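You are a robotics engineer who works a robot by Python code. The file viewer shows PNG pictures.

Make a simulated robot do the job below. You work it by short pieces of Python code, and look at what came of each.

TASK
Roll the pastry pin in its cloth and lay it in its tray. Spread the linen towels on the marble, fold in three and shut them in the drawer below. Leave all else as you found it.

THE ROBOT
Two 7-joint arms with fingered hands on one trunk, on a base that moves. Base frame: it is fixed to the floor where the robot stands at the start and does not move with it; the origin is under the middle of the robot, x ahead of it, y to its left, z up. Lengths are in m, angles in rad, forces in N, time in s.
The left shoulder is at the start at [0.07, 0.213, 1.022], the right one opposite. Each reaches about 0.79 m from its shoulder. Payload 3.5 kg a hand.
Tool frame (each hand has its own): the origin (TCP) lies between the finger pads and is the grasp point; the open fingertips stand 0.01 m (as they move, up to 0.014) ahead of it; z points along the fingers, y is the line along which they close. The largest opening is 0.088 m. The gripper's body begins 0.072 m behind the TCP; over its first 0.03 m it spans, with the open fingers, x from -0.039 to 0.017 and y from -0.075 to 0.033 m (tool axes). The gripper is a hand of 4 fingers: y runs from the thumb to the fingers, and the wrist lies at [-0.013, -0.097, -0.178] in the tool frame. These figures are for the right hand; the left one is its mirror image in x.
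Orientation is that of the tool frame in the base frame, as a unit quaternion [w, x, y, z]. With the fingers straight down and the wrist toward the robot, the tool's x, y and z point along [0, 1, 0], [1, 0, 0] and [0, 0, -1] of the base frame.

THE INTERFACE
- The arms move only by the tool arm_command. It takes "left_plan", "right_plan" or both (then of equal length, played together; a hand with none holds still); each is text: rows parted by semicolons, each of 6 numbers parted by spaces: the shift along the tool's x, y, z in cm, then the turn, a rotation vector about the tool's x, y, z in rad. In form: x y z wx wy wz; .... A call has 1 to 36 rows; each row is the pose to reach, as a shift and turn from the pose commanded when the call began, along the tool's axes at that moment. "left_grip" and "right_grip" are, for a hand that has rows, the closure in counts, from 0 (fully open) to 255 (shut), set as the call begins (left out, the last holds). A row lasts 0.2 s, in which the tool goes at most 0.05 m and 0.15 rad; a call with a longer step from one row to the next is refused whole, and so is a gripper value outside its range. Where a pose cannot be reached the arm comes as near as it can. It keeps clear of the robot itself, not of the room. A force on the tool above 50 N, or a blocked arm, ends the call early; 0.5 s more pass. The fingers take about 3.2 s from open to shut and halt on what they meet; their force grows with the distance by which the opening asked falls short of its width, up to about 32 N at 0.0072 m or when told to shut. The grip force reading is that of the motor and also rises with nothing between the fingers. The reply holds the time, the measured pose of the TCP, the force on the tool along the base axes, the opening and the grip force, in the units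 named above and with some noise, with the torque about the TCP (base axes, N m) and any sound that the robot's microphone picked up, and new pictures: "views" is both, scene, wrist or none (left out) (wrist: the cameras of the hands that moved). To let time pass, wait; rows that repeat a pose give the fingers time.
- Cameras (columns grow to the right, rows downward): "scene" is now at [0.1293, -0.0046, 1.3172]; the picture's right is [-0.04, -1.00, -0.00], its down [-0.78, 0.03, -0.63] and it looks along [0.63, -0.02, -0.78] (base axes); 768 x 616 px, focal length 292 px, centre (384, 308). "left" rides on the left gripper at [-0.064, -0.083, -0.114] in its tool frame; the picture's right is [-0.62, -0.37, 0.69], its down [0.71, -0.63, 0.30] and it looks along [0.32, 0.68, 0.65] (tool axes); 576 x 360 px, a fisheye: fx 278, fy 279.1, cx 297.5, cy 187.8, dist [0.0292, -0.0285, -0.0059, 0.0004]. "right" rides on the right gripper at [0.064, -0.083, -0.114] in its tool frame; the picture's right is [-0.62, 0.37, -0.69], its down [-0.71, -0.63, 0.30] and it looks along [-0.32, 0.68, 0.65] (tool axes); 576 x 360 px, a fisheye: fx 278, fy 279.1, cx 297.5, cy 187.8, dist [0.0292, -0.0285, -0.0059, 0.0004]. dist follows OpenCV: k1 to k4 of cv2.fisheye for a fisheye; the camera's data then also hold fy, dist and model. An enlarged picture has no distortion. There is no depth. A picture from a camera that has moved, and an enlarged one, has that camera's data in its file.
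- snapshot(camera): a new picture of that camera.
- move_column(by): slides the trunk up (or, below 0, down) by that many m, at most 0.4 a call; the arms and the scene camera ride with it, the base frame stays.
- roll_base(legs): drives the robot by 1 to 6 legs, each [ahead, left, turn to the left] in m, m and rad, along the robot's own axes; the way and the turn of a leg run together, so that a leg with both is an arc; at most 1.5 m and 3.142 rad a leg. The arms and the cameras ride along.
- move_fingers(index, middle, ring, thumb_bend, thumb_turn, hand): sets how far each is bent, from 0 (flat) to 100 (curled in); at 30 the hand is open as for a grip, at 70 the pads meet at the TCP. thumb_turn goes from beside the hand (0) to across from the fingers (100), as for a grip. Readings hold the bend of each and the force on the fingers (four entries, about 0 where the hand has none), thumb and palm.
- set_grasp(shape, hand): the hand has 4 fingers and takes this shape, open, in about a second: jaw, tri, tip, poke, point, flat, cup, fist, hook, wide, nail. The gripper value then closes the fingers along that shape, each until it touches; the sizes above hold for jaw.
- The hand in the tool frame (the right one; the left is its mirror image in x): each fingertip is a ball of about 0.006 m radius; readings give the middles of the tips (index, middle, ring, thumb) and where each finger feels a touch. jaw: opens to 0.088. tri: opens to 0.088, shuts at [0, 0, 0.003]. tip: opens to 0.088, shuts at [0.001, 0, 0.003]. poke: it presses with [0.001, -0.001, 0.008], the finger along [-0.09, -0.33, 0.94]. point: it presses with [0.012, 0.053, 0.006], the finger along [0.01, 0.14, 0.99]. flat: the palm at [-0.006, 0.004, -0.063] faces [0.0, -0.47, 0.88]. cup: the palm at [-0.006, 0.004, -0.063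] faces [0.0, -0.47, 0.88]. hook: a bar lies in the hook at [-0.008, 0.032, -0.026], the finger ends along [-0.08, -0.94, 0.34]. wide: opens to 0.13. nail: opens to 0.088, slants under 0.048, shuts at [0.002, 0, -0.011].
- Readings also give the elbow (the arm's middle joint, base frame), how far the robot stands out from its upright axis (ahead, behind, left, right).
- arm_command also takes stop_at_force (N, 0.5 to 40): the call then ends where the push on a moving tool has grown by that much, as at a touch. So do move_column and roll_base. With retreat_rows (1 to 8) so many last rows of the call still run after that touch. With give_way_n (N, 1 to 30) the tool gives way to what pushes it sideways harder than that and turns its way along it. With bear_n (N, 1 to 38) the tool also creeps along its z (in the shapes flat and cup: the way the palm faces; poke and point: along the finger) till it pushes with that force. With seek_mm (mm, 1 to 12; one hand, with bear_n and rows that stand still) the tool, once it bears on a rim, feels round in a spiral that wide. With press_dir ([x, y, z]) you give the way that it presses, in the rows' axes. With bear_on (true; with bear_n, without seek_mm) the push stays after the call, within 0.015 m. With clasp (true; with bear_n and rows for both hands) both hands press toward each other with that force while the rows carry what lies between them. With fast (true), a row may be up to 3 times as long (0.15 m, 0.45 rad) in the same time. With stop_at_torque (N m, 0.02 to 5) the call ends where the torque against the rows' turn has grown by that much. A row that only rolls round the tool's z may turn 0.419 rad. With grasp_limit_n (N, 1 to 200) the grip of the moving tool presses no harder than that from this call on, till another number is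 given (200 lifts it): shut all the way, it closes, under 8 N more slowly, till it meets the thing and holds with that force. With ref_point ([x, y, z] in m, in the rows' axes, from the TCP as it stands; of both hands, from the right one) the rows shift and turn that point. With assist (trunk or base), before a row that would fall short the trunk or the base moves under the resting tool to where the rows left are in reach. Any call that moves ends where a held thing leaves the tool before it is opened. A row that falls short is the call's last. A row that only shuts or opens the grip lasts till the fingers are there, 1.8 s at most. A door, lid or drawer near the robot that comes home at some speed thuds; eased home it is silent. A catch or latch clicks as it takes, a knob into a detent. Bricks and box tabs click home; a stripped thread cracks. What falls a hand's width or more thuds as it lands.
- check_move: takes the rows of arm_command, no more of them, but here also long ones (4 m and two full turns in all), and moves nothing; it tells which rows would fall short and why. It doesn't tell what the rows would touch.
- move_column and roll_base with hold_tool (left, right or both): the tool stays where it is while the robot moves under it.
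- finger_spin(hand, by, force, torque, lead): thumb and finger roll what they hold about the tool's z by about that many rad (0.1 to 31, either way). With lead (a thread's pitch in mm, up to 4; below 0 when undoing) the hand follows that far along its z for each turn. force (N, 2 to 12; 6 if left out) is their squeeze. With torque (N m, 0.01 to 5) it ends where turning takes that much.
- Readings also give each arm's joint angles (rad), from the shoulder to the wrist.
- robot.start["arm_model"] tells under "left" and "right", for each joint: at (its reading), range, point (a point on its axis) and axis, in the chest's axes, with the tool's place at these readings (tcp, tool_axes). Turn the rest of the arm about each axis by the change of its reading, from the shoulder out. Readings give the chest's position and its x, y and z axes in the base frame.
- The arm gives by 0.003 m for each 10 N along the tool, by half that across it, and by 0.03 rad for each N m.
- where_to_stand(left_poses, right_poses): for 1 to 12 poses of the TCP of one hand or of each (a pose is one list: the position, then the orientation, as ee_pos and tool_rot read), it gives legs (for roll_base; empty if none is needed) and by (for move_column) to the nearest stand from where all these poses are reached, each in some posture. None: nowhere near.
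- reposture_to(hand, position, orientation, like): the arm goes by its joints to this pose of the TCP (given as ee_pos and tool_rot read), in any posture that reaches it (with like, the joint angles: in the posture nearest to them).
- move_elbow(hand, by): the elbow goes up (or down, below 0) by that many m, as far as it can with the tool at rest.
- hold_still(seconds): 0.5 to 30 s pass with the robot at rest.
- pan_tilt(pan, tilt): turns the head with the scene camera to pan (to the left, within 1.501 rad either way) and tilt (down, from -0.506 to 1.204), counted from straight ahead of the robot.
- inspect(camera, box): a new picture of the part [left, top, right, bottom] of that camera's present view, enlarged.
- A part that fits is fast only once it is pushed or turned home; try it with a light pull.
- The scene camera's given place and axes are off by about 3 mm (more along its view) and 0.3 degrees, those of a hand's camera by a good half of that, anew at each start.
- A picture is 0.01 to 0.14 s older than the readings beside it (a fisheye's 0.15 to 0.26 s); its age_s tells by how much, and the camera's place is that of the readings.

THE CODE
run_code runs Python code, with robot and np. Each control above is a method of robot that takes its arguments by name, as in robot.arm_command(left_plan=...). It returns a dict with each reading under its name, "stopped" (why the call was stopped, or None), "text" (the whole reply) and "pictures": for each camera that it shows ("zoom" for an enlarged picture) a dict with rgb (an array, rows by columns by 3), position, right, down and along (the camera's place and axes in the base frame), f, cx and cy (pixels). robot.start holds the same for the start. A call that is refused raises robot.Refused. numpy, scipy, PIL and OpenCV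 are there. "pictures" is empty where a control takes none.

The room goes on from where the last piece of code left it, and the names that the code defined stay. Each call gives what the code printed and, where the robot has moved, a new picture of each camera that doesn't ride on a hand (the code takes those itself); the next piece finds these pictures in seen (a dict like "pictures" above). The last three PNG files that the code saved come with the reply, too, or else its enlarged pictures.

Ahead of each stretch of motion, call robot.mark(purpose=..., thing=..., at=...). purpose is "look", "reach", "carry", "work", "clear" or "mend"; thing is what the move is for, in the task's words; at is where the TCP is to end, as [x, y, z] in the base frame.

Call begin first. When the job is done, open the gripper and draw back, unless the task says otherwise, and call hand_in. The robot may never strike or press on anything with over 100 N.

Request:
begin()

```text
The code runs in /workdir/runs/start0.
t: 0.0
left_ee_pos: [0.4923, -0.0276, 0.9023]
left_tool_rot: [-0.005, 0.706, 0.708, 0.001]
left_ft_force: [0.0, 0.0, 0.0]
left_torque: [0.0, 0.0, 0.0]
left_opening: 0.0876
left_grasp_force: 0.0
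left_shape: jaw
left_bend: [30.0, 30.0, 30.0, 30.0, 97.0]
left_finger forces: [0.1, 0.0, 0.0, 0.1, 0.1, 0.0]
left_fingertips: [[-0.006, 0.0491, 0.0013], [0.0095, 0.05, 0.0029], [0.0231, 0.0503, -0.0002], [-0.0004, -0.0496, 0.0012]]
left_joint angles: [2.443, -0.059, 0.993, 1.784, 0.955, -0.11, 0.236]
left_elbow: [0.271, 0.1711, 1.2359]
right_ee_pos: [0.335, -0.4491, 0.9389]
right_tool_rot: [0.002, 0.706, 0.708, 0.004]
right_ft_force: [0.0, 0.0, 0.0]
right_torque: [0.0, 0.0, 0.0]
right_opening: 0.0876
right_grasp_force: 0.0
right_shape: jaw
right_bend: [30.0, 30.0, 30.0, 30.0, 97.0]
right_finger forces: [0.1, 0.1, 0.0, 0.0, 0.0, 0.0]
right_fingertips: [[0.0048, 0.0488, 0.002], [-0.0084, 0.05, 0.0032], [-0.0228, 0.0493, -0.0004], [-0.0005, -0.0502, 0.0009]]
right_joint angles: [2.644, 0.061, -1.443, 2.18, -1.206, -0.255, -0.691]
right_elbow: [0.213, -0.2602, 1.277]
trunk travel left (down, up): [-0.585, 0.255]
robot x, y, heading: [0.001, 0.0015, 0.001]
stands out: [0.56, 0.26, 0.27, 0.52]
chest position: [0.0026, -0.0016, 1.0214]
chest axes: [[1.0, 0.0, -0.0025], [0.0, 1.0, 0.0014], [0.0025, -0.0014, 1.0]]
head pan, tilt: [-0.037, 0.89]
at 0 s; pictures: scene
```

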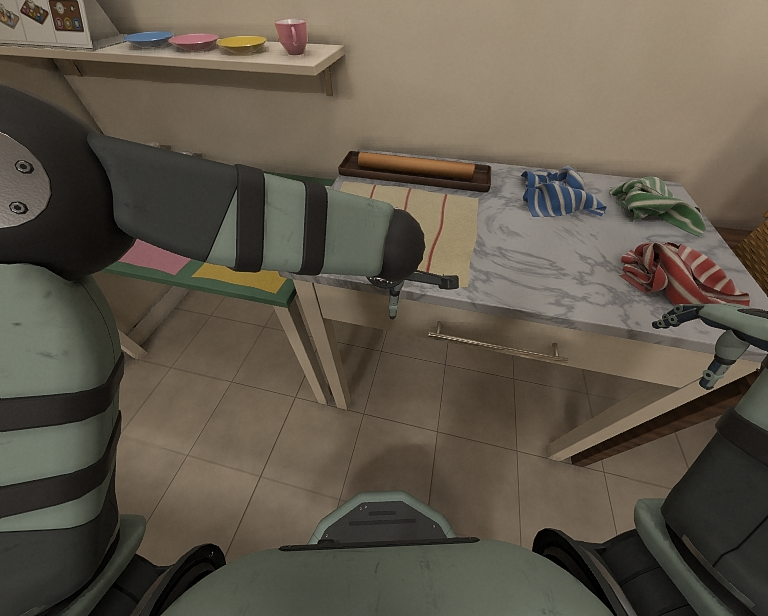

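```python
import numpy as np, json
from PIL import Image
print(robot.start.keys())
print(robot.start['arm_model'])
r=robot.inspect(camera='scene', box=[320,120,520,320])
Image.fromarray(r['pictures']['zoom']['rgb']).save('a.png')
r=robot.inspect(camera='scene', box=[500,130,768,340])
Image.fromarray(r['pictures']['zoom']['rgb']).save('b.png')
r=robot.inspect(camera='scene', box=[280,240,768,500])
Image.fromarray(r['pictures']['zoom']['rgb']).save('c.png')
print(r['text'])
print({k:v for k,v in r['pictures']['zoom'].items() if k!='rgb'})
```

```text
dict_keys(['stopped', 'text', 't', 'left_ee_pos', 'left_tool_rot', 'left_ft_force', 'left_torque', 'left_opening', 'left_grasp_force', 'left_shape', 'left_bend', 'left_finger forces', 'left_fingertips', 'left_joint angles', 'left_elbow', 'right_ee_pos', 'right_tool_rot', 'right_ft_force', 'right_torque', 'right_opening', 'right_grasp_force', 'right_shape', 'right_bend', 'right_finger forces', 'right_fingertips', 'right_joint angles', 'right_elbow', 'trunk travel left (down, up)', 'robot x, y, heading', 'stands out', 'chest position', 'chest axes', 'head pan, tilt', 'pictures', 'arm_model'])
{'left': {'at': [2.44311, -0.06004, 0.99222, 1.78355, 0.95522, -0.10961, 0.23492], 'range': [[-1.15192, 2.96706], [-0.40143, 2.56563], [-2.56563, 2.56563], [0.03491, 2.51327], [-1.46608, 1.46608], [-2.00713, 2.00713], [-3.00197, 3.00197]], 'point': [[0.0674, 0.1468, 0.0001], [0.0674, 0.2143, 0.0], [0.1241, 0.2091, 0.0679], [0.2675, 0.1728, 0.2149], [0.3419, -0.0124, 0.1143], [0.3912, -0.0138, 0.0615], [0.4243, -0.0135, 0.0175]], 'axis': [[0.0, -1.0, 0.0014], [-0.7675, 0.0009, 0.6411], [-0.6399, 0.0589, -0.7662], [0.6636, 0.5451, -0.5124], [0.7073, -0.2342, 0.667], [-0.1843, -0.972, -0.1458], [-0.601, -0.006, 0.7992]], 'slides': [False, False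, False, False, False, False, False], 'tcp': [0.488, -0.0252, -0.1165], 'tool_axes': [[-0.0017, 1.0, 0.0062], [1.0, 0.0017, -0.001], [-0.001, 0.0062, -1.0]]}, 'right': {'at': [2.64452, 0.06178, -1.44269, 2.18027, -1.2062, -0.25552, -0.69132], 'range': [[-1.15192, 2.96706], [-0.40143, 2.56563], [-2.56563, 2.56563], [0.03491, 2.51327], [-1.46608, 1.46608], [-2.00713, 2.00713], [-3.00197, 3.00197]], 'point': [[0.0674, -0.144, 0.0005], [0.0674, -0.2115, 0.0006], [0.1094, -0.2168, 0.0784], [0.2097, -0.2579, 0.2566], [0.1773, -0.448, 0.1436], [0.2313, -0.4595, 0.0969], [0.265, -0.4593, 0.0534]], 'axis': [[0.0, -1.0, 0.0014], [0.8801, -0.0007, -0.4747], [0.4738, -0.0605, 0.8786], [0.8767, 0.1269, -0.4641], [-0.4362, 0.6163, -0.6556], [-0.502, -0.7714, -0.3911], [0.6123, 0.0024, -0.7906]], 'slides': [False, False, False, False, False, False, False], 'tcp': [0.3305, -0.4464, -0.0797], 'tool_axes': [[-0.0027, 1.0, 0.0009], [0.9999, 0.0027, 0.0132], [0.0132, 0.0009, -0.9999]]}}
1.57 times; it has an f, cx and cy of its own
{'position': array([ 0.1293, -0.0046,  1.3172]), 'right': array([-0.0366, -0.9993, -0.0013]), 'down': array([-0.7782,  0.0293, -0.6274]), 'along': array([ 0.627 , -0.022 , -0.7787]), 'f': 459.4, 'cx': 163.7, 'cy': 210.4, 'age_s': 0.04}
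at 0 s; pictures: a.png, b.png, c.png
```

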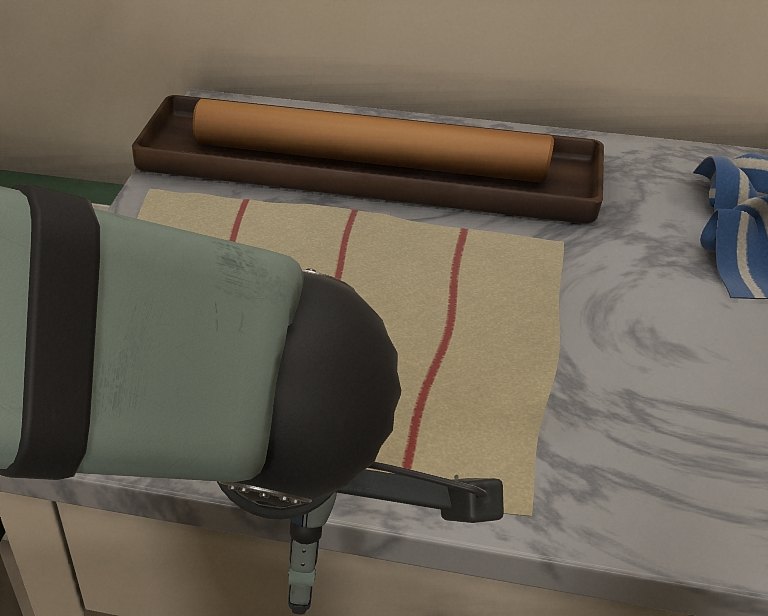

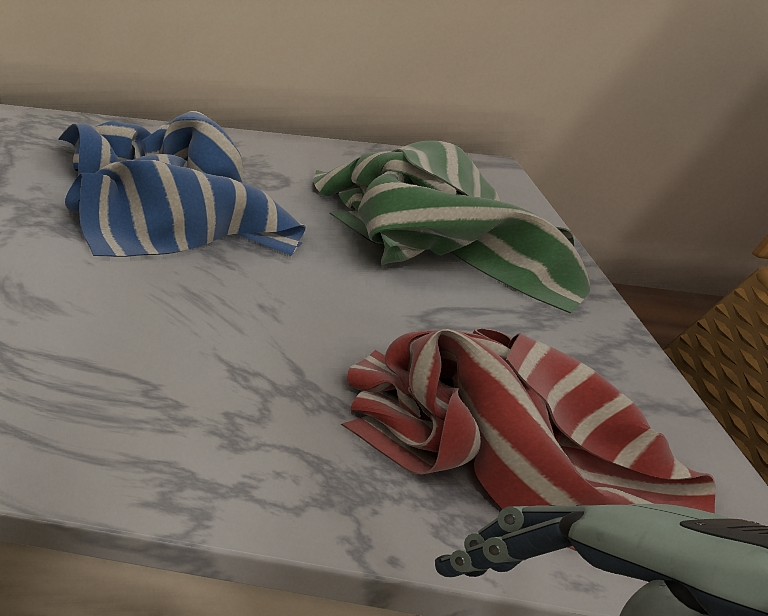

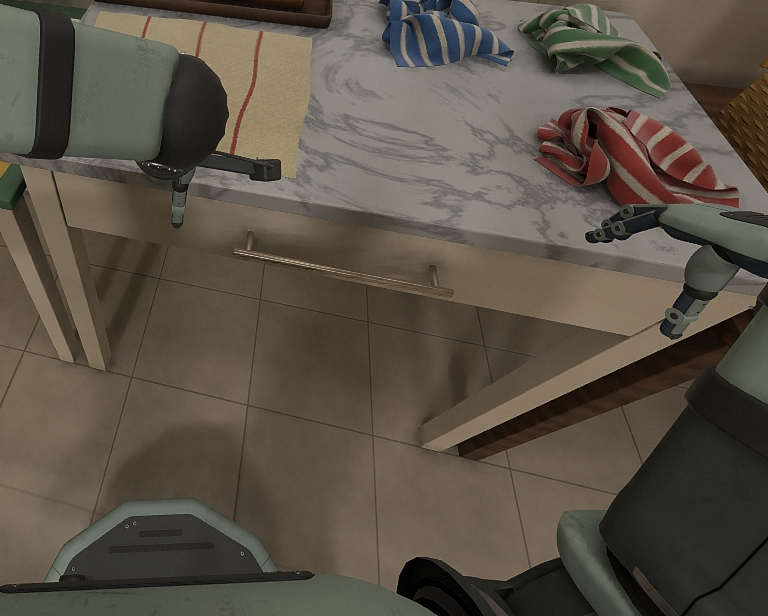

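```python
S0={}
for c in ['scene','left','right']:
    r=robot.snapshot(camera=c)
    p=r['pictures'][c]; S0[c]=p
    Image.fromarray(p['rgb']).resize((p['rgb'].shape[1]*2,p['rgb'].shape[0]*2),Image.LANCZOS).save(f's0_{c}.png')
    print(c,{k:v for k,v in p.items() if k!='rgb'})
```

```text
scene {'position': array([ 0.1293, -0.0046,  1.3172]), 'right': array([-0.0366, -0.9993, -0.0013]), 'down': array([-0.7782,  0.0293, -0.6274]), 'along': array([ 0.627 , -0.022 , -0.7787]), 'f': 291.9, 'cx': 384.0, 'cy': 308.0, 'age_s': 0.04}
left {'position': array([ 0.4104, -0.0923,  1.0166]), 'right': array([-0.3724, -0.6134, -0.6965]), 'down': array([-0.6329,  0.7167, -0.2928]), 'along': array([ 0.6788,  0.3317, -0.6552]), 'f': 278.0, 'cx': 297.5, 'cy': 187.8, 'fy': 279.1, 'dist': array([ 0.0292, -0.0285, -0.0059,  0.0004]), 'model': 'fisheye', 'age_s': 0.199}
right {'position': array([ 0.2512, -0.3854,  1.0522]), 'right': array([ 0.3643, -0.6224,  0.6927]), 'down': array([-0.6263, -0.7142, -0.3124]), 'along': array([ 0.6892, -0.3201, -0.6501]), 'f': 278.0, 'cx': 297.5, 'cy': 187.8, 'fy': 279.1, 'dist': array([ 0.0292, -0.0285, -0.0059,  0.0004]), 'model': 'fisheye', 'age_s': 0.182}
at 0 s; pictures: s0_scene.png, s0_left.png, s0_right.png
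```

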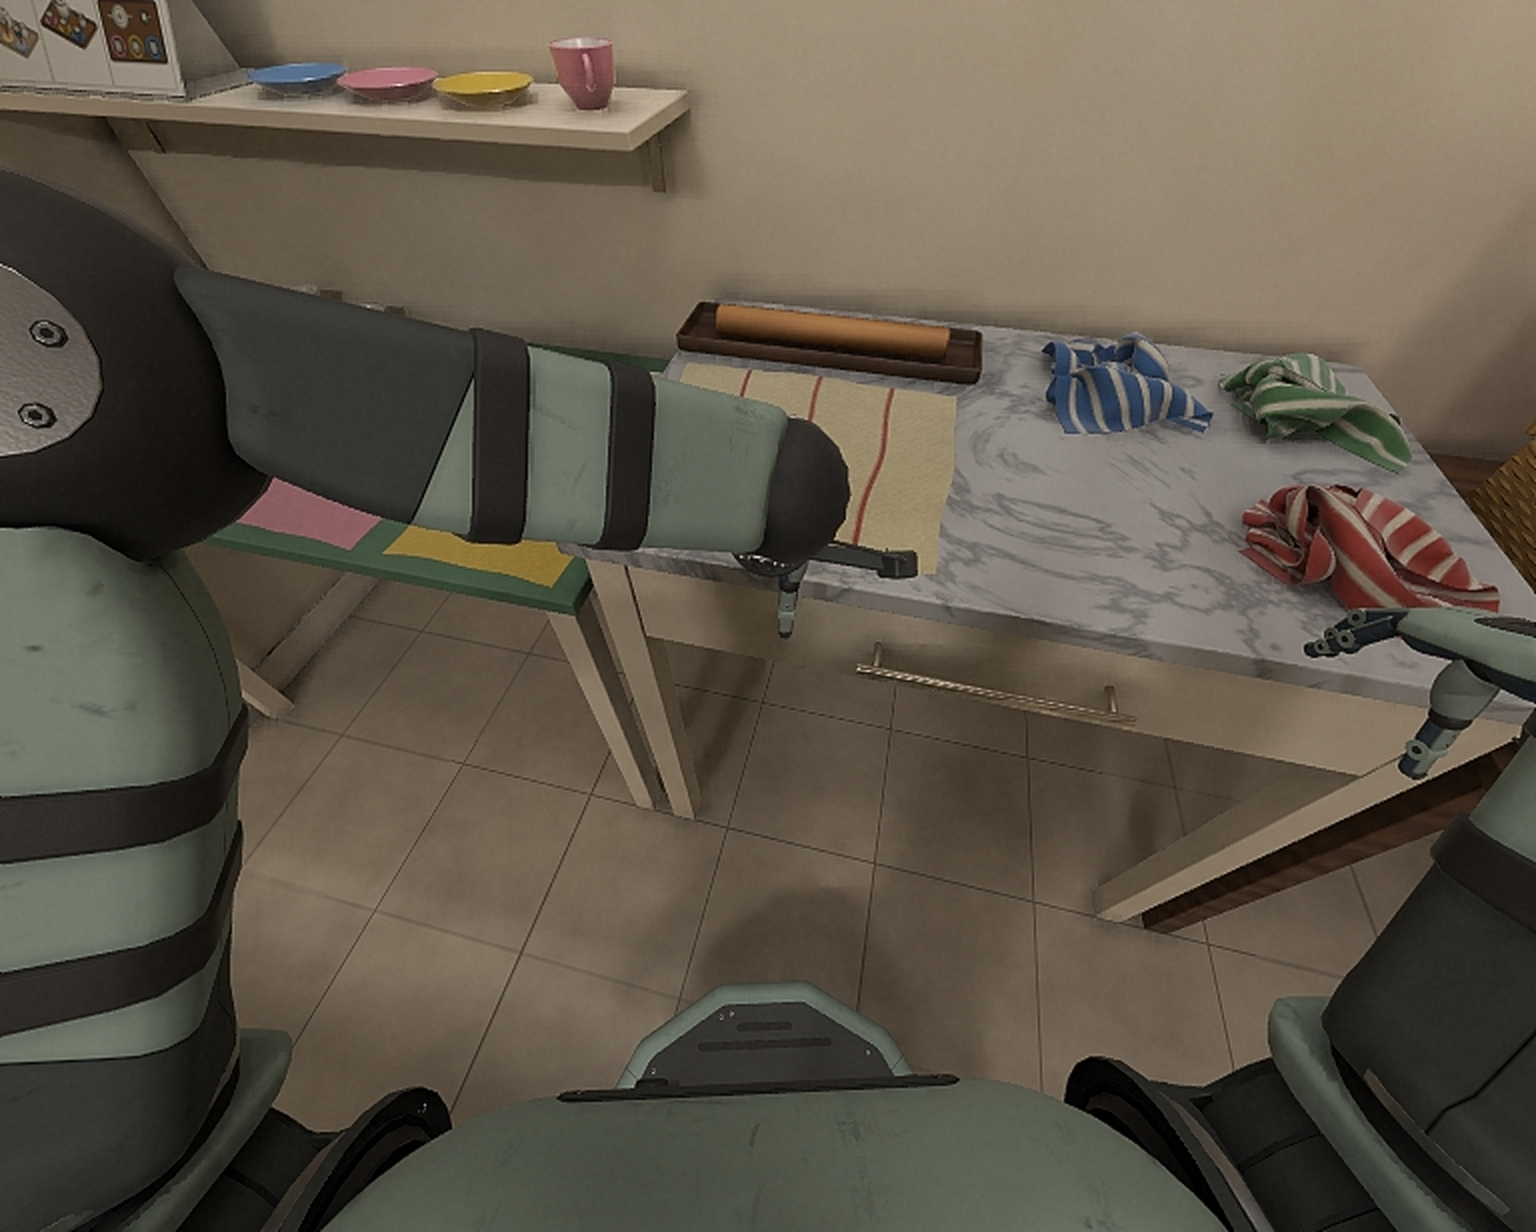

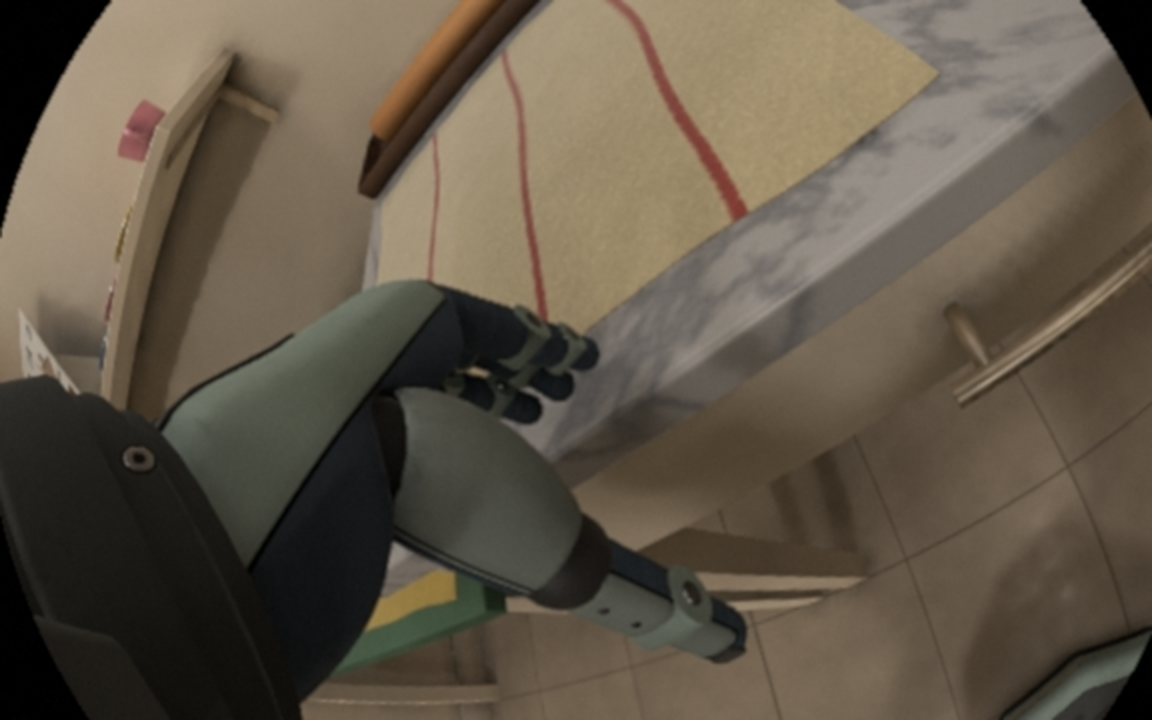

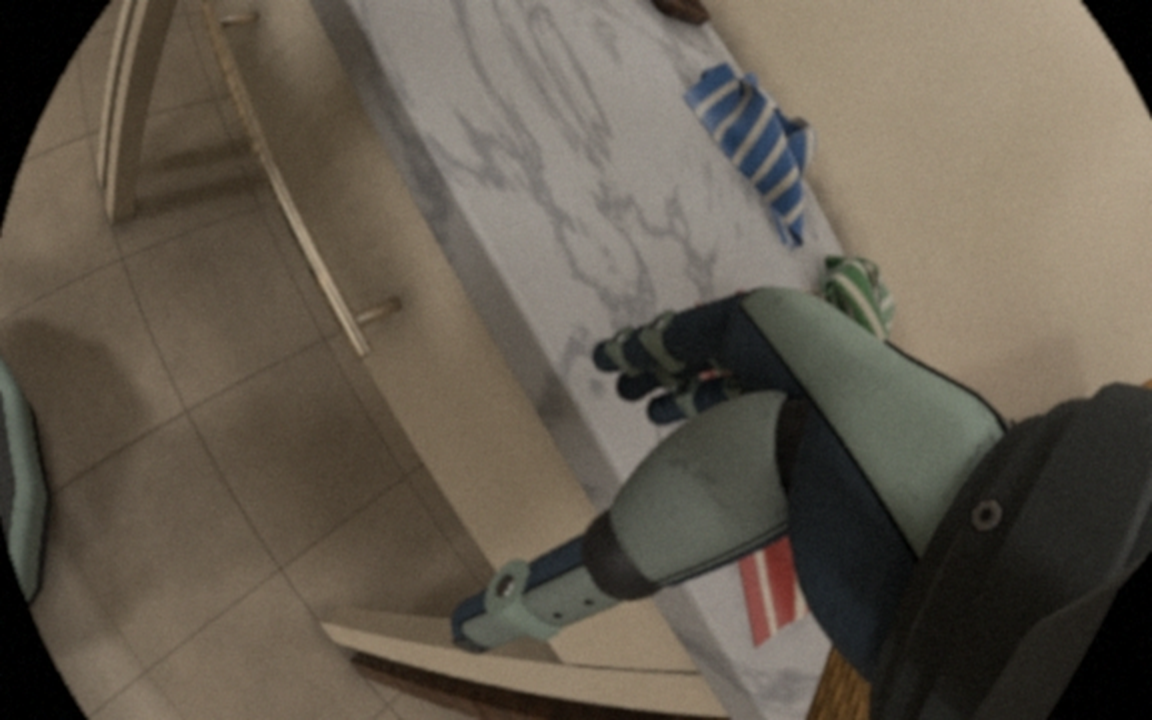

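```python
import cv2
from scipy.spatial.transform import Rotation as Rot, Slerp
np.set_printoptions(precision=4,suppress=True)
def ray(p,u,v):
    if p.get('model')=='fisheye':
        K=np.array([[p['f'],0,p['cx']],[0,p['fy'],p['cy']],[0,0,1.]])
        x=(u-p['cx'])/p['f']; y=(v-p['cy'])/p['fy']; td=np.hypot(x,y); k=p['dist']; th=td
        for _ in range(30):
            f=th*(1+k[0]*th**2+k[1]*th**4+k[2]*th**6+k[3]*th**8)-td
            df=1+3*k[0]*th**2+5*k[1]*th**4+7*k[2]*th**6+9*k[3]*th**8
            th-=f/df
        d=np.sin(th)*(x*p['right']+y*p['down'])/max(td,1e-9)+np.cos(th)*p['along']
    else:
        d=(u-p['cx'])/p['f']*p['right']+(v-p['cy'])/p['f']*p['down']+p['along']
    return np.array(p['position']),d/np.linalg.norm(d)
def proj(p,P):
    P=np.asarray(P,float); d=P-p['position']; x=d@p['right']; y=d@p['down']; z=d@p['along']
    if p.get('model')=='fisheye':
        rr=np.hypot(x,y); th=np.arctan2(rr,z); k=p['dist']
        td=th*(1+k[0]*th**2+k[1]*th**4+k[2]*th**6+k[3]*th**8)
        return np.stack([p['cx']+p['f']*td*x/rr,p['cy']+p['fy']*td*y/rr],-1)
    return np.stack([p['cx']+p['f']*x/z,p['cy']+p['f']*y/z],-1)
def onz(p,u,v,z):
    o,d=ray(p,u,v); return o+d*(z-o[2])/d[2]
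def tri(*obs):
    A=np.zeros((3,3));b=np.zeros(3);R=[]
    for p,u,v in obs:
        o,d=ray(p,u,v);M=np.eye(3)-np.outer(d,d);A+=M;b+=M@o;R.append((o,M))
    X=np.linalg.solve(A,b); return X,[round(float(np.linalg.norm(M@(X-o))),4) for o,M in R]
sc,l,rr_=S0['scene'],S0['left'],S0['right']
print('cloth near right corner',tri((sc,937/2,573/2),(l,938/2,73/2)))
print('stripe near',tri((sc,857/2,541/2),(l,741/2,217/2)))
print('handle left end',tri((sc,857/2,668/2),(l,958/2,398/2)))
print('handle post L base',tri((sc,878/2,646/2),(l,953/2,310/2),(rr_,254/2,17/2)))
print('handle right end',tri((sc,1135/2,719/2),(rr_,366/2,352/2)))
print('handle post R base',tri((sc,1110/2,689/2),(rr_,396/2,304/2)))
print('blue near left',tri((sc,1063/2,433/2),(rr_,686/2,97/2)))
print('leg foot',tri((sc,1098/2,917/2),(rr_,322/2,623/2)))
print('tray left near',tri((sc,678/2,334/2),(l,360/2,180/2)))
print('pin left top',tri((sc,717/2,313/2),(l,372/2,124/2)))
```

```text
cloth near right corner (array([ 0.5411, -0.1963,  0.8634]), [0.0041, 0.0041])
stripe near (array([ 0.4865, -0.0958,  0.9563]), [0.0109, 0.0109])
handle left end (array([ 0.4804, -0.1126,  0.7869]), [0.0012, 0.0012])
handle post L base (array([ 0.5172, -0.143 ,  0.7751]), [0.0011, 0.004, 0.0036])
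handle right end (array([ 0.409 , -0.3903,  0.7855]), [0.0009, 0.0009])
handle post R base (array([ 0.4482, -0.3824,  0.7815]), [0.0014, 0.0014])
blue near left (array([ 0.7634, -0.4039,  0.8852]), [0.0014, 0.0014])
leg foot (array([ 0.3753, -0.6668,  0.0369]), [0.008, 0.008])
tray left near (array([1.0266, 0.0996, 0.8948]), [0.0009, 0.0009])
pin left top (array([1.0499, 0.0406, 0.9136]), [0.0007, 0.0007])
at 0 s; pictures: none, as the robot has not moved
```

```python
def ortho(p,z,x0,x1,y0,y1,s=1000,T=None,grid=0.05,name=None):
    # image: up = +x(far), right = -y ; T=(origin xy, yaw) optional table frame
    xs=np.arange(x1,x0,-1/s); ys=np.arange(y1,y0,-1/s)
    X,Y=np.meshgrid(xs,ys,indexing='ij')
    if T is not None:
        c,s_=np.cos(T[2]),np.sin(T[2]); X,Y=T[0]+c*X-s_*Y,T[1]+s_*X+c*Y
    P=np.stack([X,Y,np.full_like(X,z)],-1)
    uv=proj(p,P).astype(np.float32)
    im=cv2.remap(p['rgb'],uv[...,0],uv[...,1],cv2.INTER_CUBIC)
    if grid:
        ov=im.copy()
        for x in np.arange(np.ceil(x0/grid)*grid,x1,grid):
            r_=int(round((x1-x)*s)); cv2.line(ov,(0,r_),(im.shape[1],r_),(255,255,0),1); cv2.putText(im,f'{x:.2f}',(2,r_-2),0,0.4,(255,255,255),1);cv2.putText(ov,f'{x:.2f}',(2,r_-2),0,0.4,(255,255,255),1)
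        for y in np.arange(np.ceil(y0/grid)*grid,y1,grid):
            c_=int(round((y1-y)*s)); cv2.line(ov,(c_,0),(c_,im.shape[0]),(255,255,0),1); cv2.putText(im,f'{y:.2f}',(c_+2,12),0,0.35,(255,255,255),1); cv2.putText(ov,f'{y:.2f}',(c_+2,12),0,0.35,(255,255,255),1)
        im=cv2.addWeighted(im,0.75,ov,0.25,0)
    if name: Image.fromarray(im).save(name)
    return im
ortho(sc,0.865,0.25,1.2,-1.15,0.3,name='a.png')
ortho(l,0.865,0.25,1.2,-1.15,0.3,name='b.png')
ortho(rr_,0.865,0.25,1.2,-1.15,0.3,name='c.png');
```

```text
at 0 s; pictures: a.png, b.png, c.png
```

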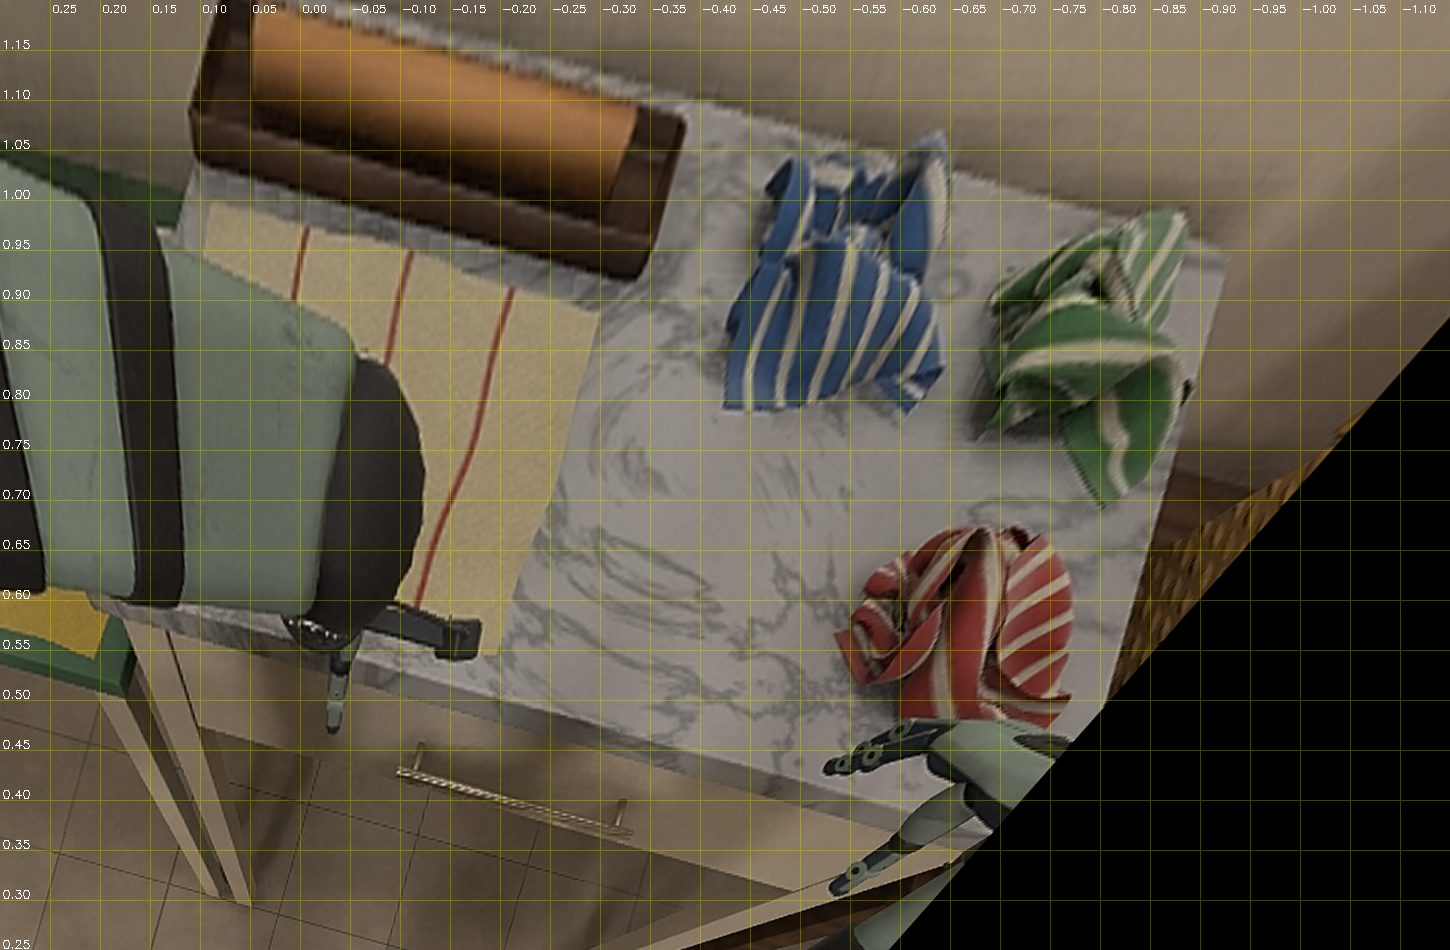

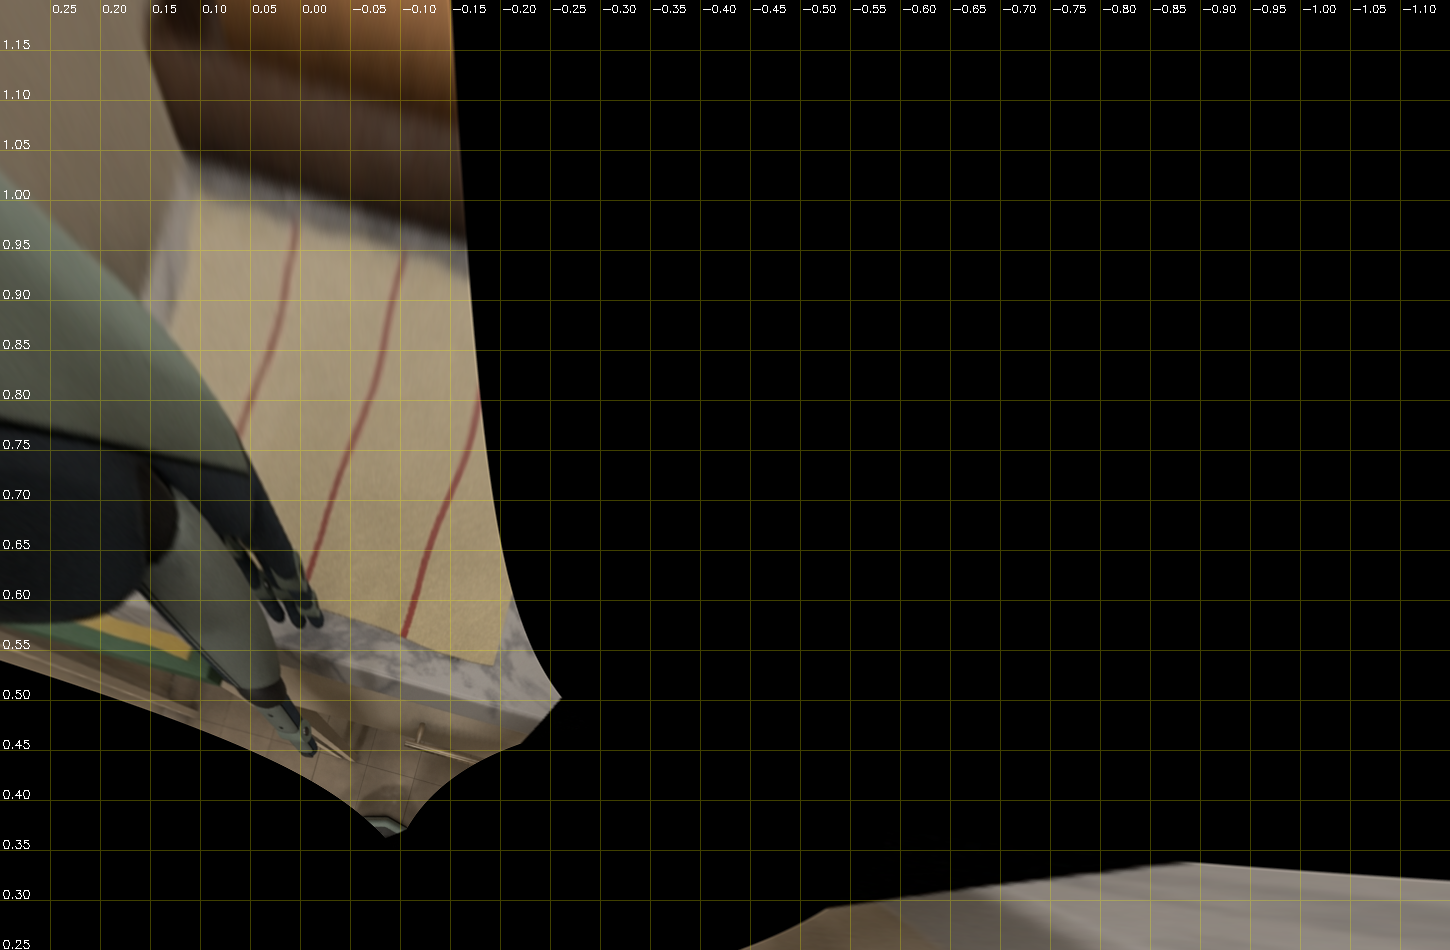

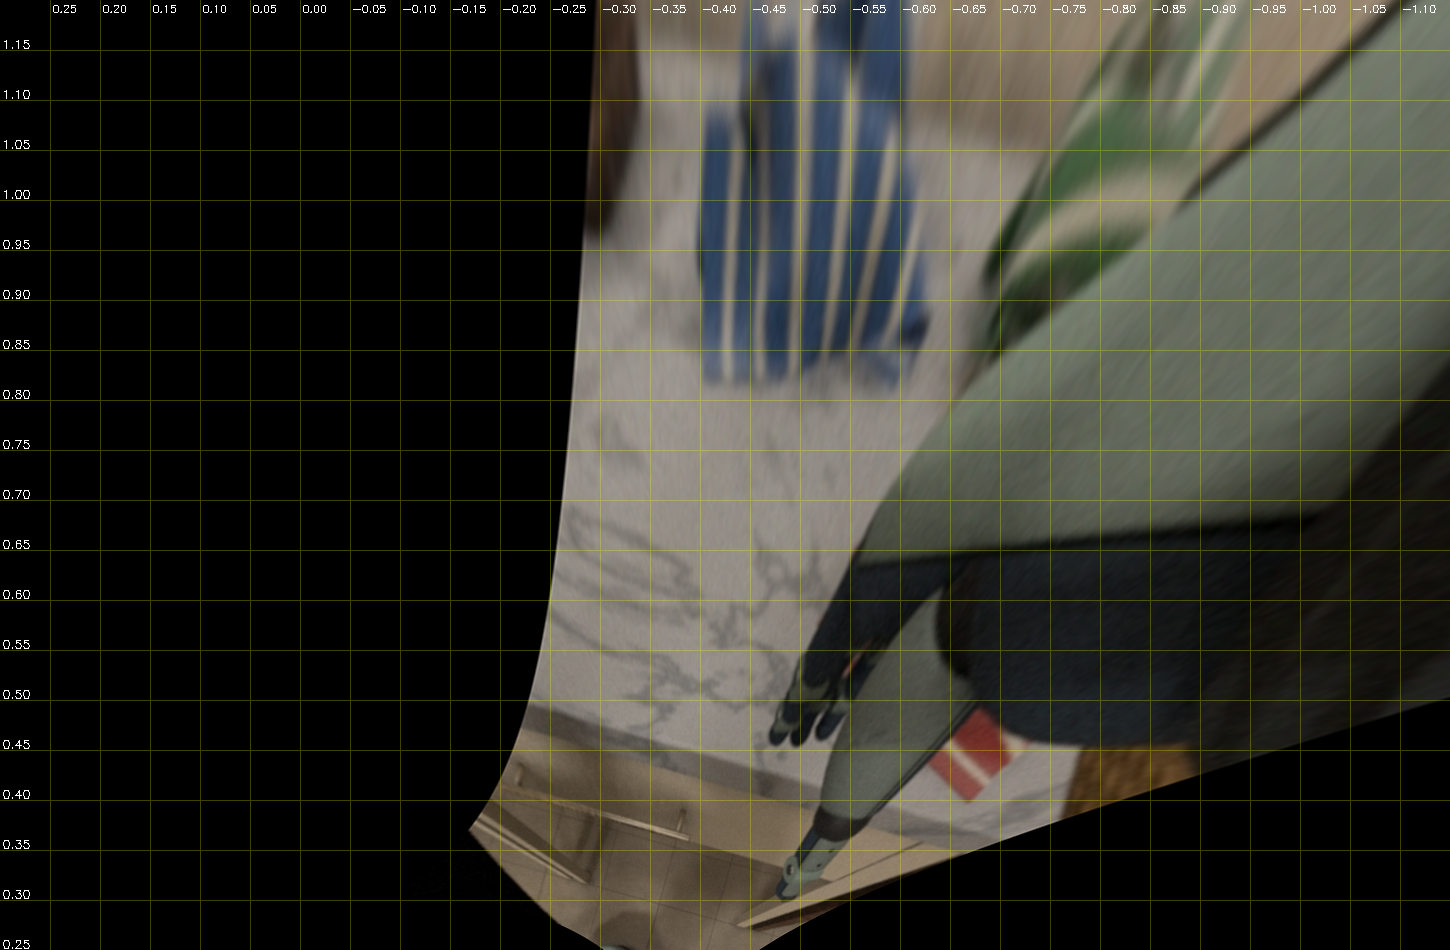

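```python
def hp(im):
    g=cv2.cvtColor(im,cv2.COLOR_RGB2GRAY).astype(np.float32); g=cv2.GaussianBlur(g,(0,0),2); return g-cv2.GaussianBlur(g,(0,0),15)
zs=robot.inspect(camera='scene', box=[440,190,660,340])['pictures']['zoom']
for z in np.arange(0.855,0.89,0.005):
    a=hp(ortho(zs,z,0.48,0.72,-0.52,-0.27,grid=0)); b=hp(ortho(rr_,z,0.50,0.70,-0.50,-0.29,grid=0))
    m=cv2.matchTemplate(a,b,cv2.TM_CCOEFF_NORMED); i=np.unravel_index(m.argmax(),m.shape)
    print(round(z,3),m.max().round(3),np.array(i)-20)
zp=robot.inspect(camera='scene', box=[330,135,500,205])['pictures']['zoom']
Image.fromarray(zp['rgb']).save('a.png')
zl=robot.inspect(camera='left', box=[150,0,300,110])['pictures']['zoom']
Image.fromarray(zl['rgb']).save('b.png')
```

```text
0.855 0.428 [19 19]
0.86 0.61 [16 19]
0.865 0.778 [14 19]
0.87 0.804 [11 15]
0.875 0.766 [ 7 12]
0.88 0.709 [4 9]
0.885 0.631 [0 5]
0.89 0.563 [-5  1]
at 0 s; pictures: a.png, b.png
```

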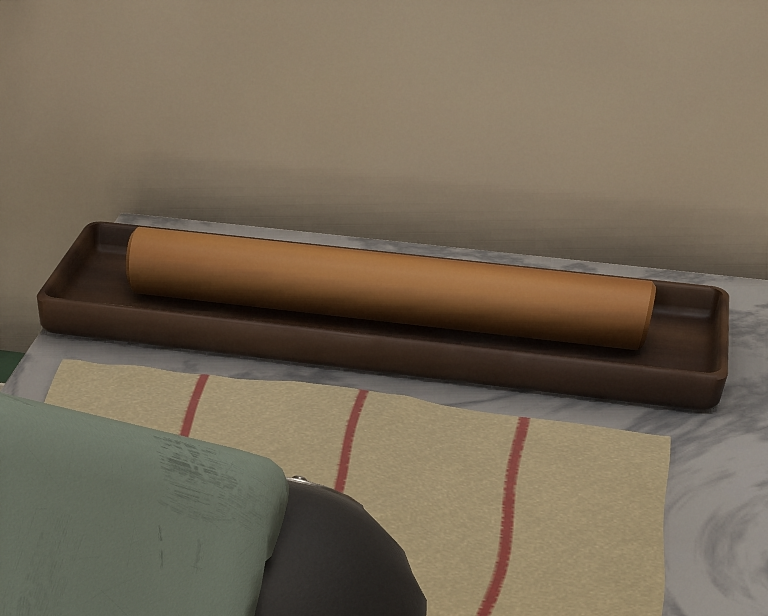

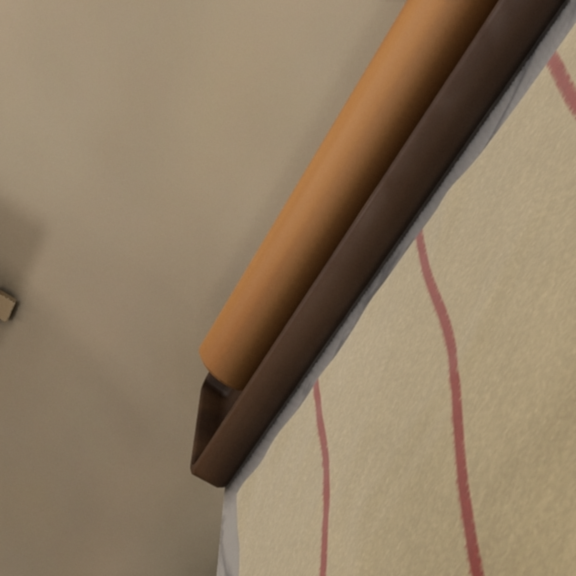

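```python
ZT=0.87
zc=robot.inspect(camera='scene', box=[280,240,768,500])['pictures']['zoom']
for n,(u,v) in dict(fe1=(270,200),fe2=(560,246),feL=(0,153)).items(): print(n,onz(zc,u,v,ZT))
for n,(u,v) in dict(farL=(120,214),farR=(768,278),trayNLb=(42,332),trayNRb=(712,410),cFL=(65,359),cFR=(669,437)).items(): print(n,onz(zp,u,v,ZT))
for h in (0.025,0.03):
  for n,(u,v) in dict(NL=(37,296),NR=(722,381),FL=(92,221),FR=(730,289)).items(): print(h,n,onz(zp,u,v,ZT+h))
for n,(u,v) in dict(pinL=(132,261),pinR=(648,315)).items(): print(n,onz(zp,u,v,ZT+0.028))
o,d1=ray(zp,390,252);o,d2=ray(zp,383,323);print('diam',np.arccos(d1@d2)*np.linalg.norm(onz(zp,386,288,ZT+.028)-o))
for n,(u,v) in dict(legL=(345,409),legG=(325,404),legR=(549,458)).items(): print(n,onz(sc,u,v,0))
print('farRight corner',onz(sc,681,183,ZT),'right edge',onz(sc,760,292,ZT))
AM=robot.start['arm_model']
def fk(side,q,full=False):
    m=AM[side];R=np.eye(3);t=np.zeros(3);pts=[];axs=[]
    for i in range(7):
        a=np.array(m['axis'][i]);a/=np.linalg.norm(a);p=np.array(m['point'][i])
        pts.append(R@p+t);axs.append(R@a)
        Ri=Rot.from_rotvec(a*(q[i]-m['at'][i])).as_matrix()
        t=R@(p-Ri@p)+t;R=R@Ri
    P=R@np.array(m['tcp'])+t;Rt=R@np.array(m['tool_axes']).T
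    return (P,Rt,np.array(pts),np.array(axs)) if full else (P,Rt)
print(fk('left',robot.start['left_joint angles']))
for s in ('left','right'):
    print(fk(s,np.zeros(7),True))
```

```text
fe1 [ 0.5013 -0.1531  0.87  ]
fe2 [ 0.4182 -0.4806  0.87  ]
feL [0.6004 0.2065 0.87  ]
farL [1.2072 0.0527 0.87  ]
farR [ 1.0824 -0.4187  0.87  ]
trayNLb [1.0235 0.1022 0.87  ]
trayNRb [ 0.9055 -0.3315  0.87  ]
cFL [0.9861 0.0846 0.87  ]
cFR [ 0.8751 -0.2966  0.87  ]
0.025 NL [1.0228 0.1025 0.895 ]
0.025 NR [ 0.8953 -0.3282  0.895 ]
0.025 FL [1.1361 0.0696 0.895 ]
0.025 FR [ 1.0144 -0.3653  0.895 ]
0.03 NL [1.0122 0.1012 0.9   ]
0.03 NR [ 0.8863 -0.3244  0.9   ]
0.03 FL [1.1241 0.0687 0.9   ]
0.03 FR [ 1.0039 -0.3611  0.9   ]
pinL [1.0649 0.0392 0.898 ]
pinR [ 0.9746 -0.2996  0.898 ]
diam 0.04298154554989589
legL [0.6091 0.1563 0.    ]
legG [0.6355 0.249  0.    ]
legR [ 0.3761 -0.6882  0.    ]
farRight corner [ 0.9365 -0.924   0.87  ] right edge [ 0.5025 -0.7904  0.87  ]
(array([ 0.4878, -0.0253, -0.1164]), array([[-0.0023,  1.    , -0.0018],
       [ 1.    ,  0.0023,  0.0045],
       [ 0.0045, -0.0018, -1.    ]]))
(array([ 0.0398,  0.2007, -0.7894]), array([[ 0.0001,  0.8002, -0.5998],
       [ 1.    , -0.0008, -0.0009],
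       [-0.0012, -0.5998, -0.8002]]), array([[ 0.0674,  0.1468,  0.0001],
       [ 0.0674,  0.2143,  0.    ],
       [ 0.0676,  0.2142, -0.0886],
       [ 0.0393,  0.214 , -0.2952],
       [ 0.0687,  0.2137, -0.5168],
       [ 0.0689,  0.2136, -0.589 ],
       [ 0.0691,  0.2135, -0.6441]]), array([[ 0.    , -1.    ,  0.0014],
       [ 1.    ,  0.    ,  0.0026],
       [-0.0026,  0.0014,  1.    ],
       [-0.0001,  1.    , -0.0013],
       [ 1.    , -0.    ,  0.0026],
       [ 0.    , -1.    ,  0.0013],
       [-0.0026,  0.0012,  1.    ]]))
(array([ 0.0397, -0.1999, -0.789 ]), array([[ 0.    ,  0.8001, -0.5998],
       [ 1.    , -0.0007, -0.001 ],
       [-0.0012, -0.5998, -0.8001]]), array([[ 0.0674, -0.144 ,  0.0005],
       [ 0.0674, -0.2115,  0.0006],
       [ 0.0676, -0.2116, -0.088 ],
       [ 0.0392, -0.2118, -0.2946],
       [ 0.0687, -0.2122, -0.5162],
       [ 0.0689, -0.2123, -0.5885],
       [ 0.069 , -0.2123, -0.6435]]), array([[ 0.    , -1.    ,  0.0014],
       [-1.    , -0.    , -0.0024],
       [ 0.0025, -0.0014, -1.    ],
       [ 0.    ,  1.    , -0.0013],
       [-1.    ,  0.0001, -0.0025],
       [-0.    , -1.    ,  0.0012],
       [ 0.0025, -0.0012, -1.    ]]))
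at 0 s; pictures: 011_zoom.png
```

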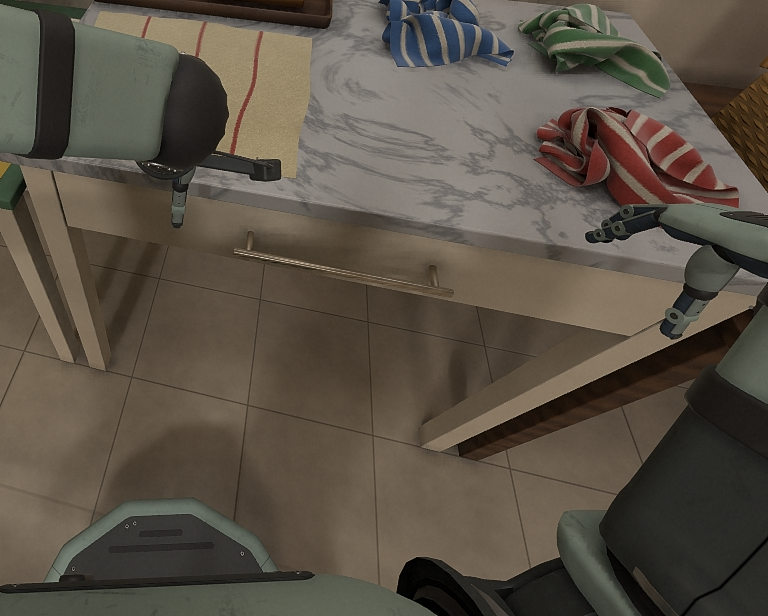

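```python
from scipy.optimize import least_squares
TF=np.array([0.4709,-0.2729,-0.265])
def RT(): return Rot.from_euler('z',TF[2]).as_matrix()
def W(p): p=np.asarray(p,float); return p@RT().T+np.array([TF[0],TF[1],0])
def Tb(P): return (np.asarray(P,float)-np.array([TF[0],TF[1],0]))@RT()
R0=np.array([[0,1,0],[1,0,0],[0,0,-1.]]).T
def ori(yaw=0,pitch=0,roll=0):
    # table-frame orientation; yaw about z (deg), pitch>0: fingers tip forward, roll>0: fingers tip to the left
    return Rot.from_euler('z',yaw,degrees=True).as_matrix()@Rot.from_euler('x',roll,degrees=True).as_matrix()@Rot.from_euler('y',-pitch,degrees=True).as_matrix()@R0
_AX={s:np.array([np.array(a)/np.linalg.norm(a) for a in AM[s]['axis']]) for s in AM}
def _rod(a,t):
    K=np.array([[0,-a[2],a[1]],[a[2],0,-a[0]],[-a[1],a[0],0]]);return np.eye(3)+np.sin(t)*K+(1-np.cos(t))*K@K
def fk(side,q,full=False):
    m=AM[side];R=np.eye(3);t=np.zeros(3);pts=[];axs=[]
    for i in range(7):
        a=_AX[side][i];p=np.array(m['point'][i]);pts.append(R@p+t);axs.append(R@a)
        Ri=_rod(a,q[i]-m['at'][i]);t=R@(p-Ri@p)+t;R=R@Ri
    P=R@np.array(m['tcp'])+t;Rt=R@np.array(m['tool_axes']).T
    return (P,Rt,np.array(pts),np.array(axs)) if full else (P,Rt)
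LIM=np.array(AM['left']['range'])
def ik(side,P,R,q0,it=60,center=0.05,qn=None):
    q=np.array(q0,float);mid=LIM.mean(1);half=(LIM[:,1]-LIM[:,0])/2
    for k in range(it):
        p,Rt,pts,ax=fk(side,q,True)
        e=np.r_[P-p,0.3*cv2.Rodrigues(R@Rt.T)[0].ravel()]
        J=np.vstack([np.cross(ax,p-pts).T,0.3*ax.T])
        Ji=J.T@np.linalg.inv(J@J.T+1e-4*np.eye(6))
        x=(q-mid)/half;g=-x**7 if qn is None else (qn-q)*0.5-x**9
        dq=Ji@e+(np.eye(7)-Ji@J)@g*center*(k<it-8)*4
        dq*=min(1,0.3/max(abs(dq).max(),1e-9));q=np.clip(q+dq,LIM[:,0],LIM[:,1])
    p,Rt,pts,ax=fk(side,q,True)
    err=np.linalg.norm(P-p)+0.3*np.linalg.norm(cv2.Rodrigues(R@Rt.T)[0])
    return q,err,np.minimum(q-LIM[:,0],LIM[:,1]-q).min(),pts[3]
qL=np.array(robot.start['left_joint angles'])
for H in (1.10,1.18,1.26):
  for yaw in (0,-40):
    print('H',H,'yaw',yaw)
    for x in (0.25,0.3,0.35,0.4,0.5,0.6,0.65,0.7):
        q,e,m,el=ik('left',np.array([x,0.12,0.88-H]),ori(yaw),qL)
        print('  ',x,round(e,3),round(m,2),q.round(2),el.round(2))
```

```text
H 1.1 yaw 0
   0.25 0.383 0.0 [2.6  0.11 1.27 2.51 1.17 0.22 1.31] [0.23 0.22 0.25]
   0.3 0.234 0.0 [2.49 0.05 0.98 2.51 1.11 0.44 1.04] [0.26 0.21 0.23]
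   0.35 0.089 0.0 [2.4  0.16 0.85 2.51 1.03 0.48 0.71] [0.28 0.24 0.2 ]
   0.4 0.0 0.07 [2.33 0.29 0.82 2.45 0.98 0.45 0.4 ] [0.29 0.28 0.18]
   0.5 0.0 0.47 [ 2.22  0.36  0.78  2.05  0.84  0.32 -0.01] [0.31 0.3  0.16]
   0.6 0.0 0.66 [ 2.11  0.26  0.73  1.59  0.7   0.11 -0.25] [0.33 0.27 0.13]
   0.65 0.0 0.58 [ 2.02  0.18  0.71  1.3   0.66 -0.02 -0.35] [0.34 0.25 0.11]
   0.7 0.0 0.46 [ 1.89  0.06  0.67  0.91  0.63 -0.21 -0.46] [0.36 0.21 0.07]
H 1.1 yaw -40
   0.25 0.371 0.0 [ 2.39  1.25  0.95  2.51  1.03  0.38 -0.54] [0.16 0.49 0.07]
   0.3 0.195 0.0 [ 2.27  0.95  0.92  2.51  0.84  0.46 -0.61] [0.22 0.44 0.11]
   0.35 0.044 0.0 [ 2.23  0.86  0.87  2.51  0.71  0.4  -0.76] [0.24 0.42 0.11]
   0.4 0.0 0.13 [ 2.21  0.82  0.85  2.38  0.63  0.3  -0.88] [0.25 0.42 0.11]
   0.5 0.0 0.54 [ 2.19  0.63  0.73  1.98  0.43  0.07 -0.99] [0.28 0.37 0.13]
   0.6 0.0 0.81 [ 2.08  0.41  0.65  1.5   0.28 -0.21 -1.  ] [0.32 0.32 0.12]
   0.65 0.0 0.7 [ 1.98  0.3   0.63  1.19  0.24 -0.38 -1.  ] [0.34 0.29 0.09]
   0.7 0.0 0.56 [ 1.81  0.16  0.61  0.75  0.2  -0.62 -1.  ] [0.36 0.24 0.05]
H 1.18 yaw 0
   0.25 0.354 0.0 [ 1.78 -0.4   0.49  2.51  1.47  0.8   2.4 ] [0.33 0.09 0.03]
   0.3 0.114 0.0 [ 2.04 -0.37  0.7   2.51  1.34  0.79  1.47] [0.32 0.09 0.1 ]
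   0.35 0.001 0.0 [ 2.09 -0.04  0.67  2.51  1.06  0.77  0.83] [0.33 0.18 0.13]
   0.4 0.0 0.17 [2.07 0.18 0.69 2.35 0.92 0.7  0.42] [0.34 0.25 0.12]
   0.5 0.0 0.54 [ 2.03  0.28  0.67  1.97  0.71  0.49 -0.02] [0.34 0.28 0.11]
   0.6 0.0 0.62 [ 1.93  0.21  0.66  1.52  0.59  0.23 -0.25] [0.35 0.26 0.08]
   0.65 0.0 0.55 [ 1.84  0.15  0.66  1.23  0.56  0.08 -0.35] [0.36 0.24 0.06]
   0.7 0.0 0.44 [ 1.71  0.03  0.64  0.82  0.54 -0.13 -0.46] [0.36 0.21 0.02]
H 1.18 yaw -40
   0.25 0.216 0.0 [ 1.89  0.98  0.6   2.51  0.38  0.97 -1.21] [0.24 0.45 0.03]
   0.3 0.087 0.0 [ 1.94  0.85  0.65  2.51  0.4   0.81 -1.08] [0.27 0.42 0.05]
   0.35 0.0 0.05 [ 1.98  0.8   0.67  2.47  0.38  0.64 -1.07] [0.28 0.41 0.07]
   0.4 0.0 0.22 [ 2.03  0.72  0.63  2.3   0.32  0.48 -1.07] [0.29 0.4  0.08]
   0.5 0.0 0.6 [ 2.02  0.54  0.58  1.91  0.2   0.19 -1.04] [0.31 0.35 0.09]
   0.6 0.0 0.76 [ 1.91  0.36  0.57  1.43  0.13 -0.12 -1.01] [0.34 0.3  0.07]
   0.65 0.0 0.66 [ 1.8   0.26  0.57  1.11  0.12 -0.31 -1.  ] [0.35 0.28 0.04]
   0.7 0.0 0.51 [ 1.61  0.11  0.57  0.59  0.09 -0.58 -0.98] [ 0.36  0.23 -0.01]
H 1.26 yaw 0
   0.25 0.4 0.0 [ 1.32 -0.4   0.4   2.51  1.47  0.57  2.38] [ 0.32  0.09 -0.09]
   0.3 0.002 0.0 [ 1.65 -0.4   0.47  2.42  1.47  0.96  1.51] [ 0.34  0.09 -0.  ]
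   0.35 0.0 0.21 [ 1.76 -0.03  0.59  2.3   1.1   0.97  0.76] [0.36 0.19 0.03]
   0.4 0.0 0.35 [1.79 0.18 0.62 2.17 0.84 0.88 0.28] [0.36 0.25 0.04]
   0.5 0.0 0.63 [ 1.81  0.23  0.6   1.83  0.58  0.61 -0.09] [0.36 0.26 0.05]
   0.6 0.0 0.57 [ 1.72  0.17  0.61  1.37  0.48  0.31 -0.29] [0.36 0.25 0.02]
   0.65 0.0 0.5 [ 1.63  0.1   0.62  1.06  0.47  0.13 -0.39] [ 0.36  0.23 -0.  ]
   0.7 0.0 0.35 [ 1.46 -0.06  0.54  0.53  0.43 -0.18 -0.44] [ 0.36  0.18 -0.06]
H 1.26 yaw -40
   0.25 0.007 0.0 [ 1.17  1.02  0.74  2.51 -0.42  0.96 -2.18] [ 0.22  0.46 -0.09]
   0.3 0.0 0.1 [ 1.54  0.86  0.6   2.42 -0.09  0.86 -1.64] [ 0.27  0.43 -0.03]
   0.35 0.0 0.23 [ 1.74  0.69  0.5   2.29 -0.04  0.72 -1.38] [0.3  0.39 0.01]
   0.4 0.0 0.38 [ 1.81  0.58  0.47  2.13 -0.01  0.56 -1.23] [0.32 0.37 0.04]
   0.5 0.0 0.75 [ 1.82  0.43  0.47  1.76  0.    0.26 -1.09] [0.34 0.33 0.04]
   0.6 0.0 0.69 [ 1.7   0.29  0.5   1.27  0.   -0.08 -1.02] [0.36 0.29 0.01]
   0.65 0.0 0.6 [ 1.58  0.2   0.53  0.9   0.   -0.29 -0.99] [ 0.36  0.26 -0.02]
   0.7 0.014 0.0 [ 1.24 -0.03  0.55  0.03 -0.   -0.75 -0.97] [ 0.34  0.19 -0.12]
at 0 s; pictures: none, as the robot has not moved
```

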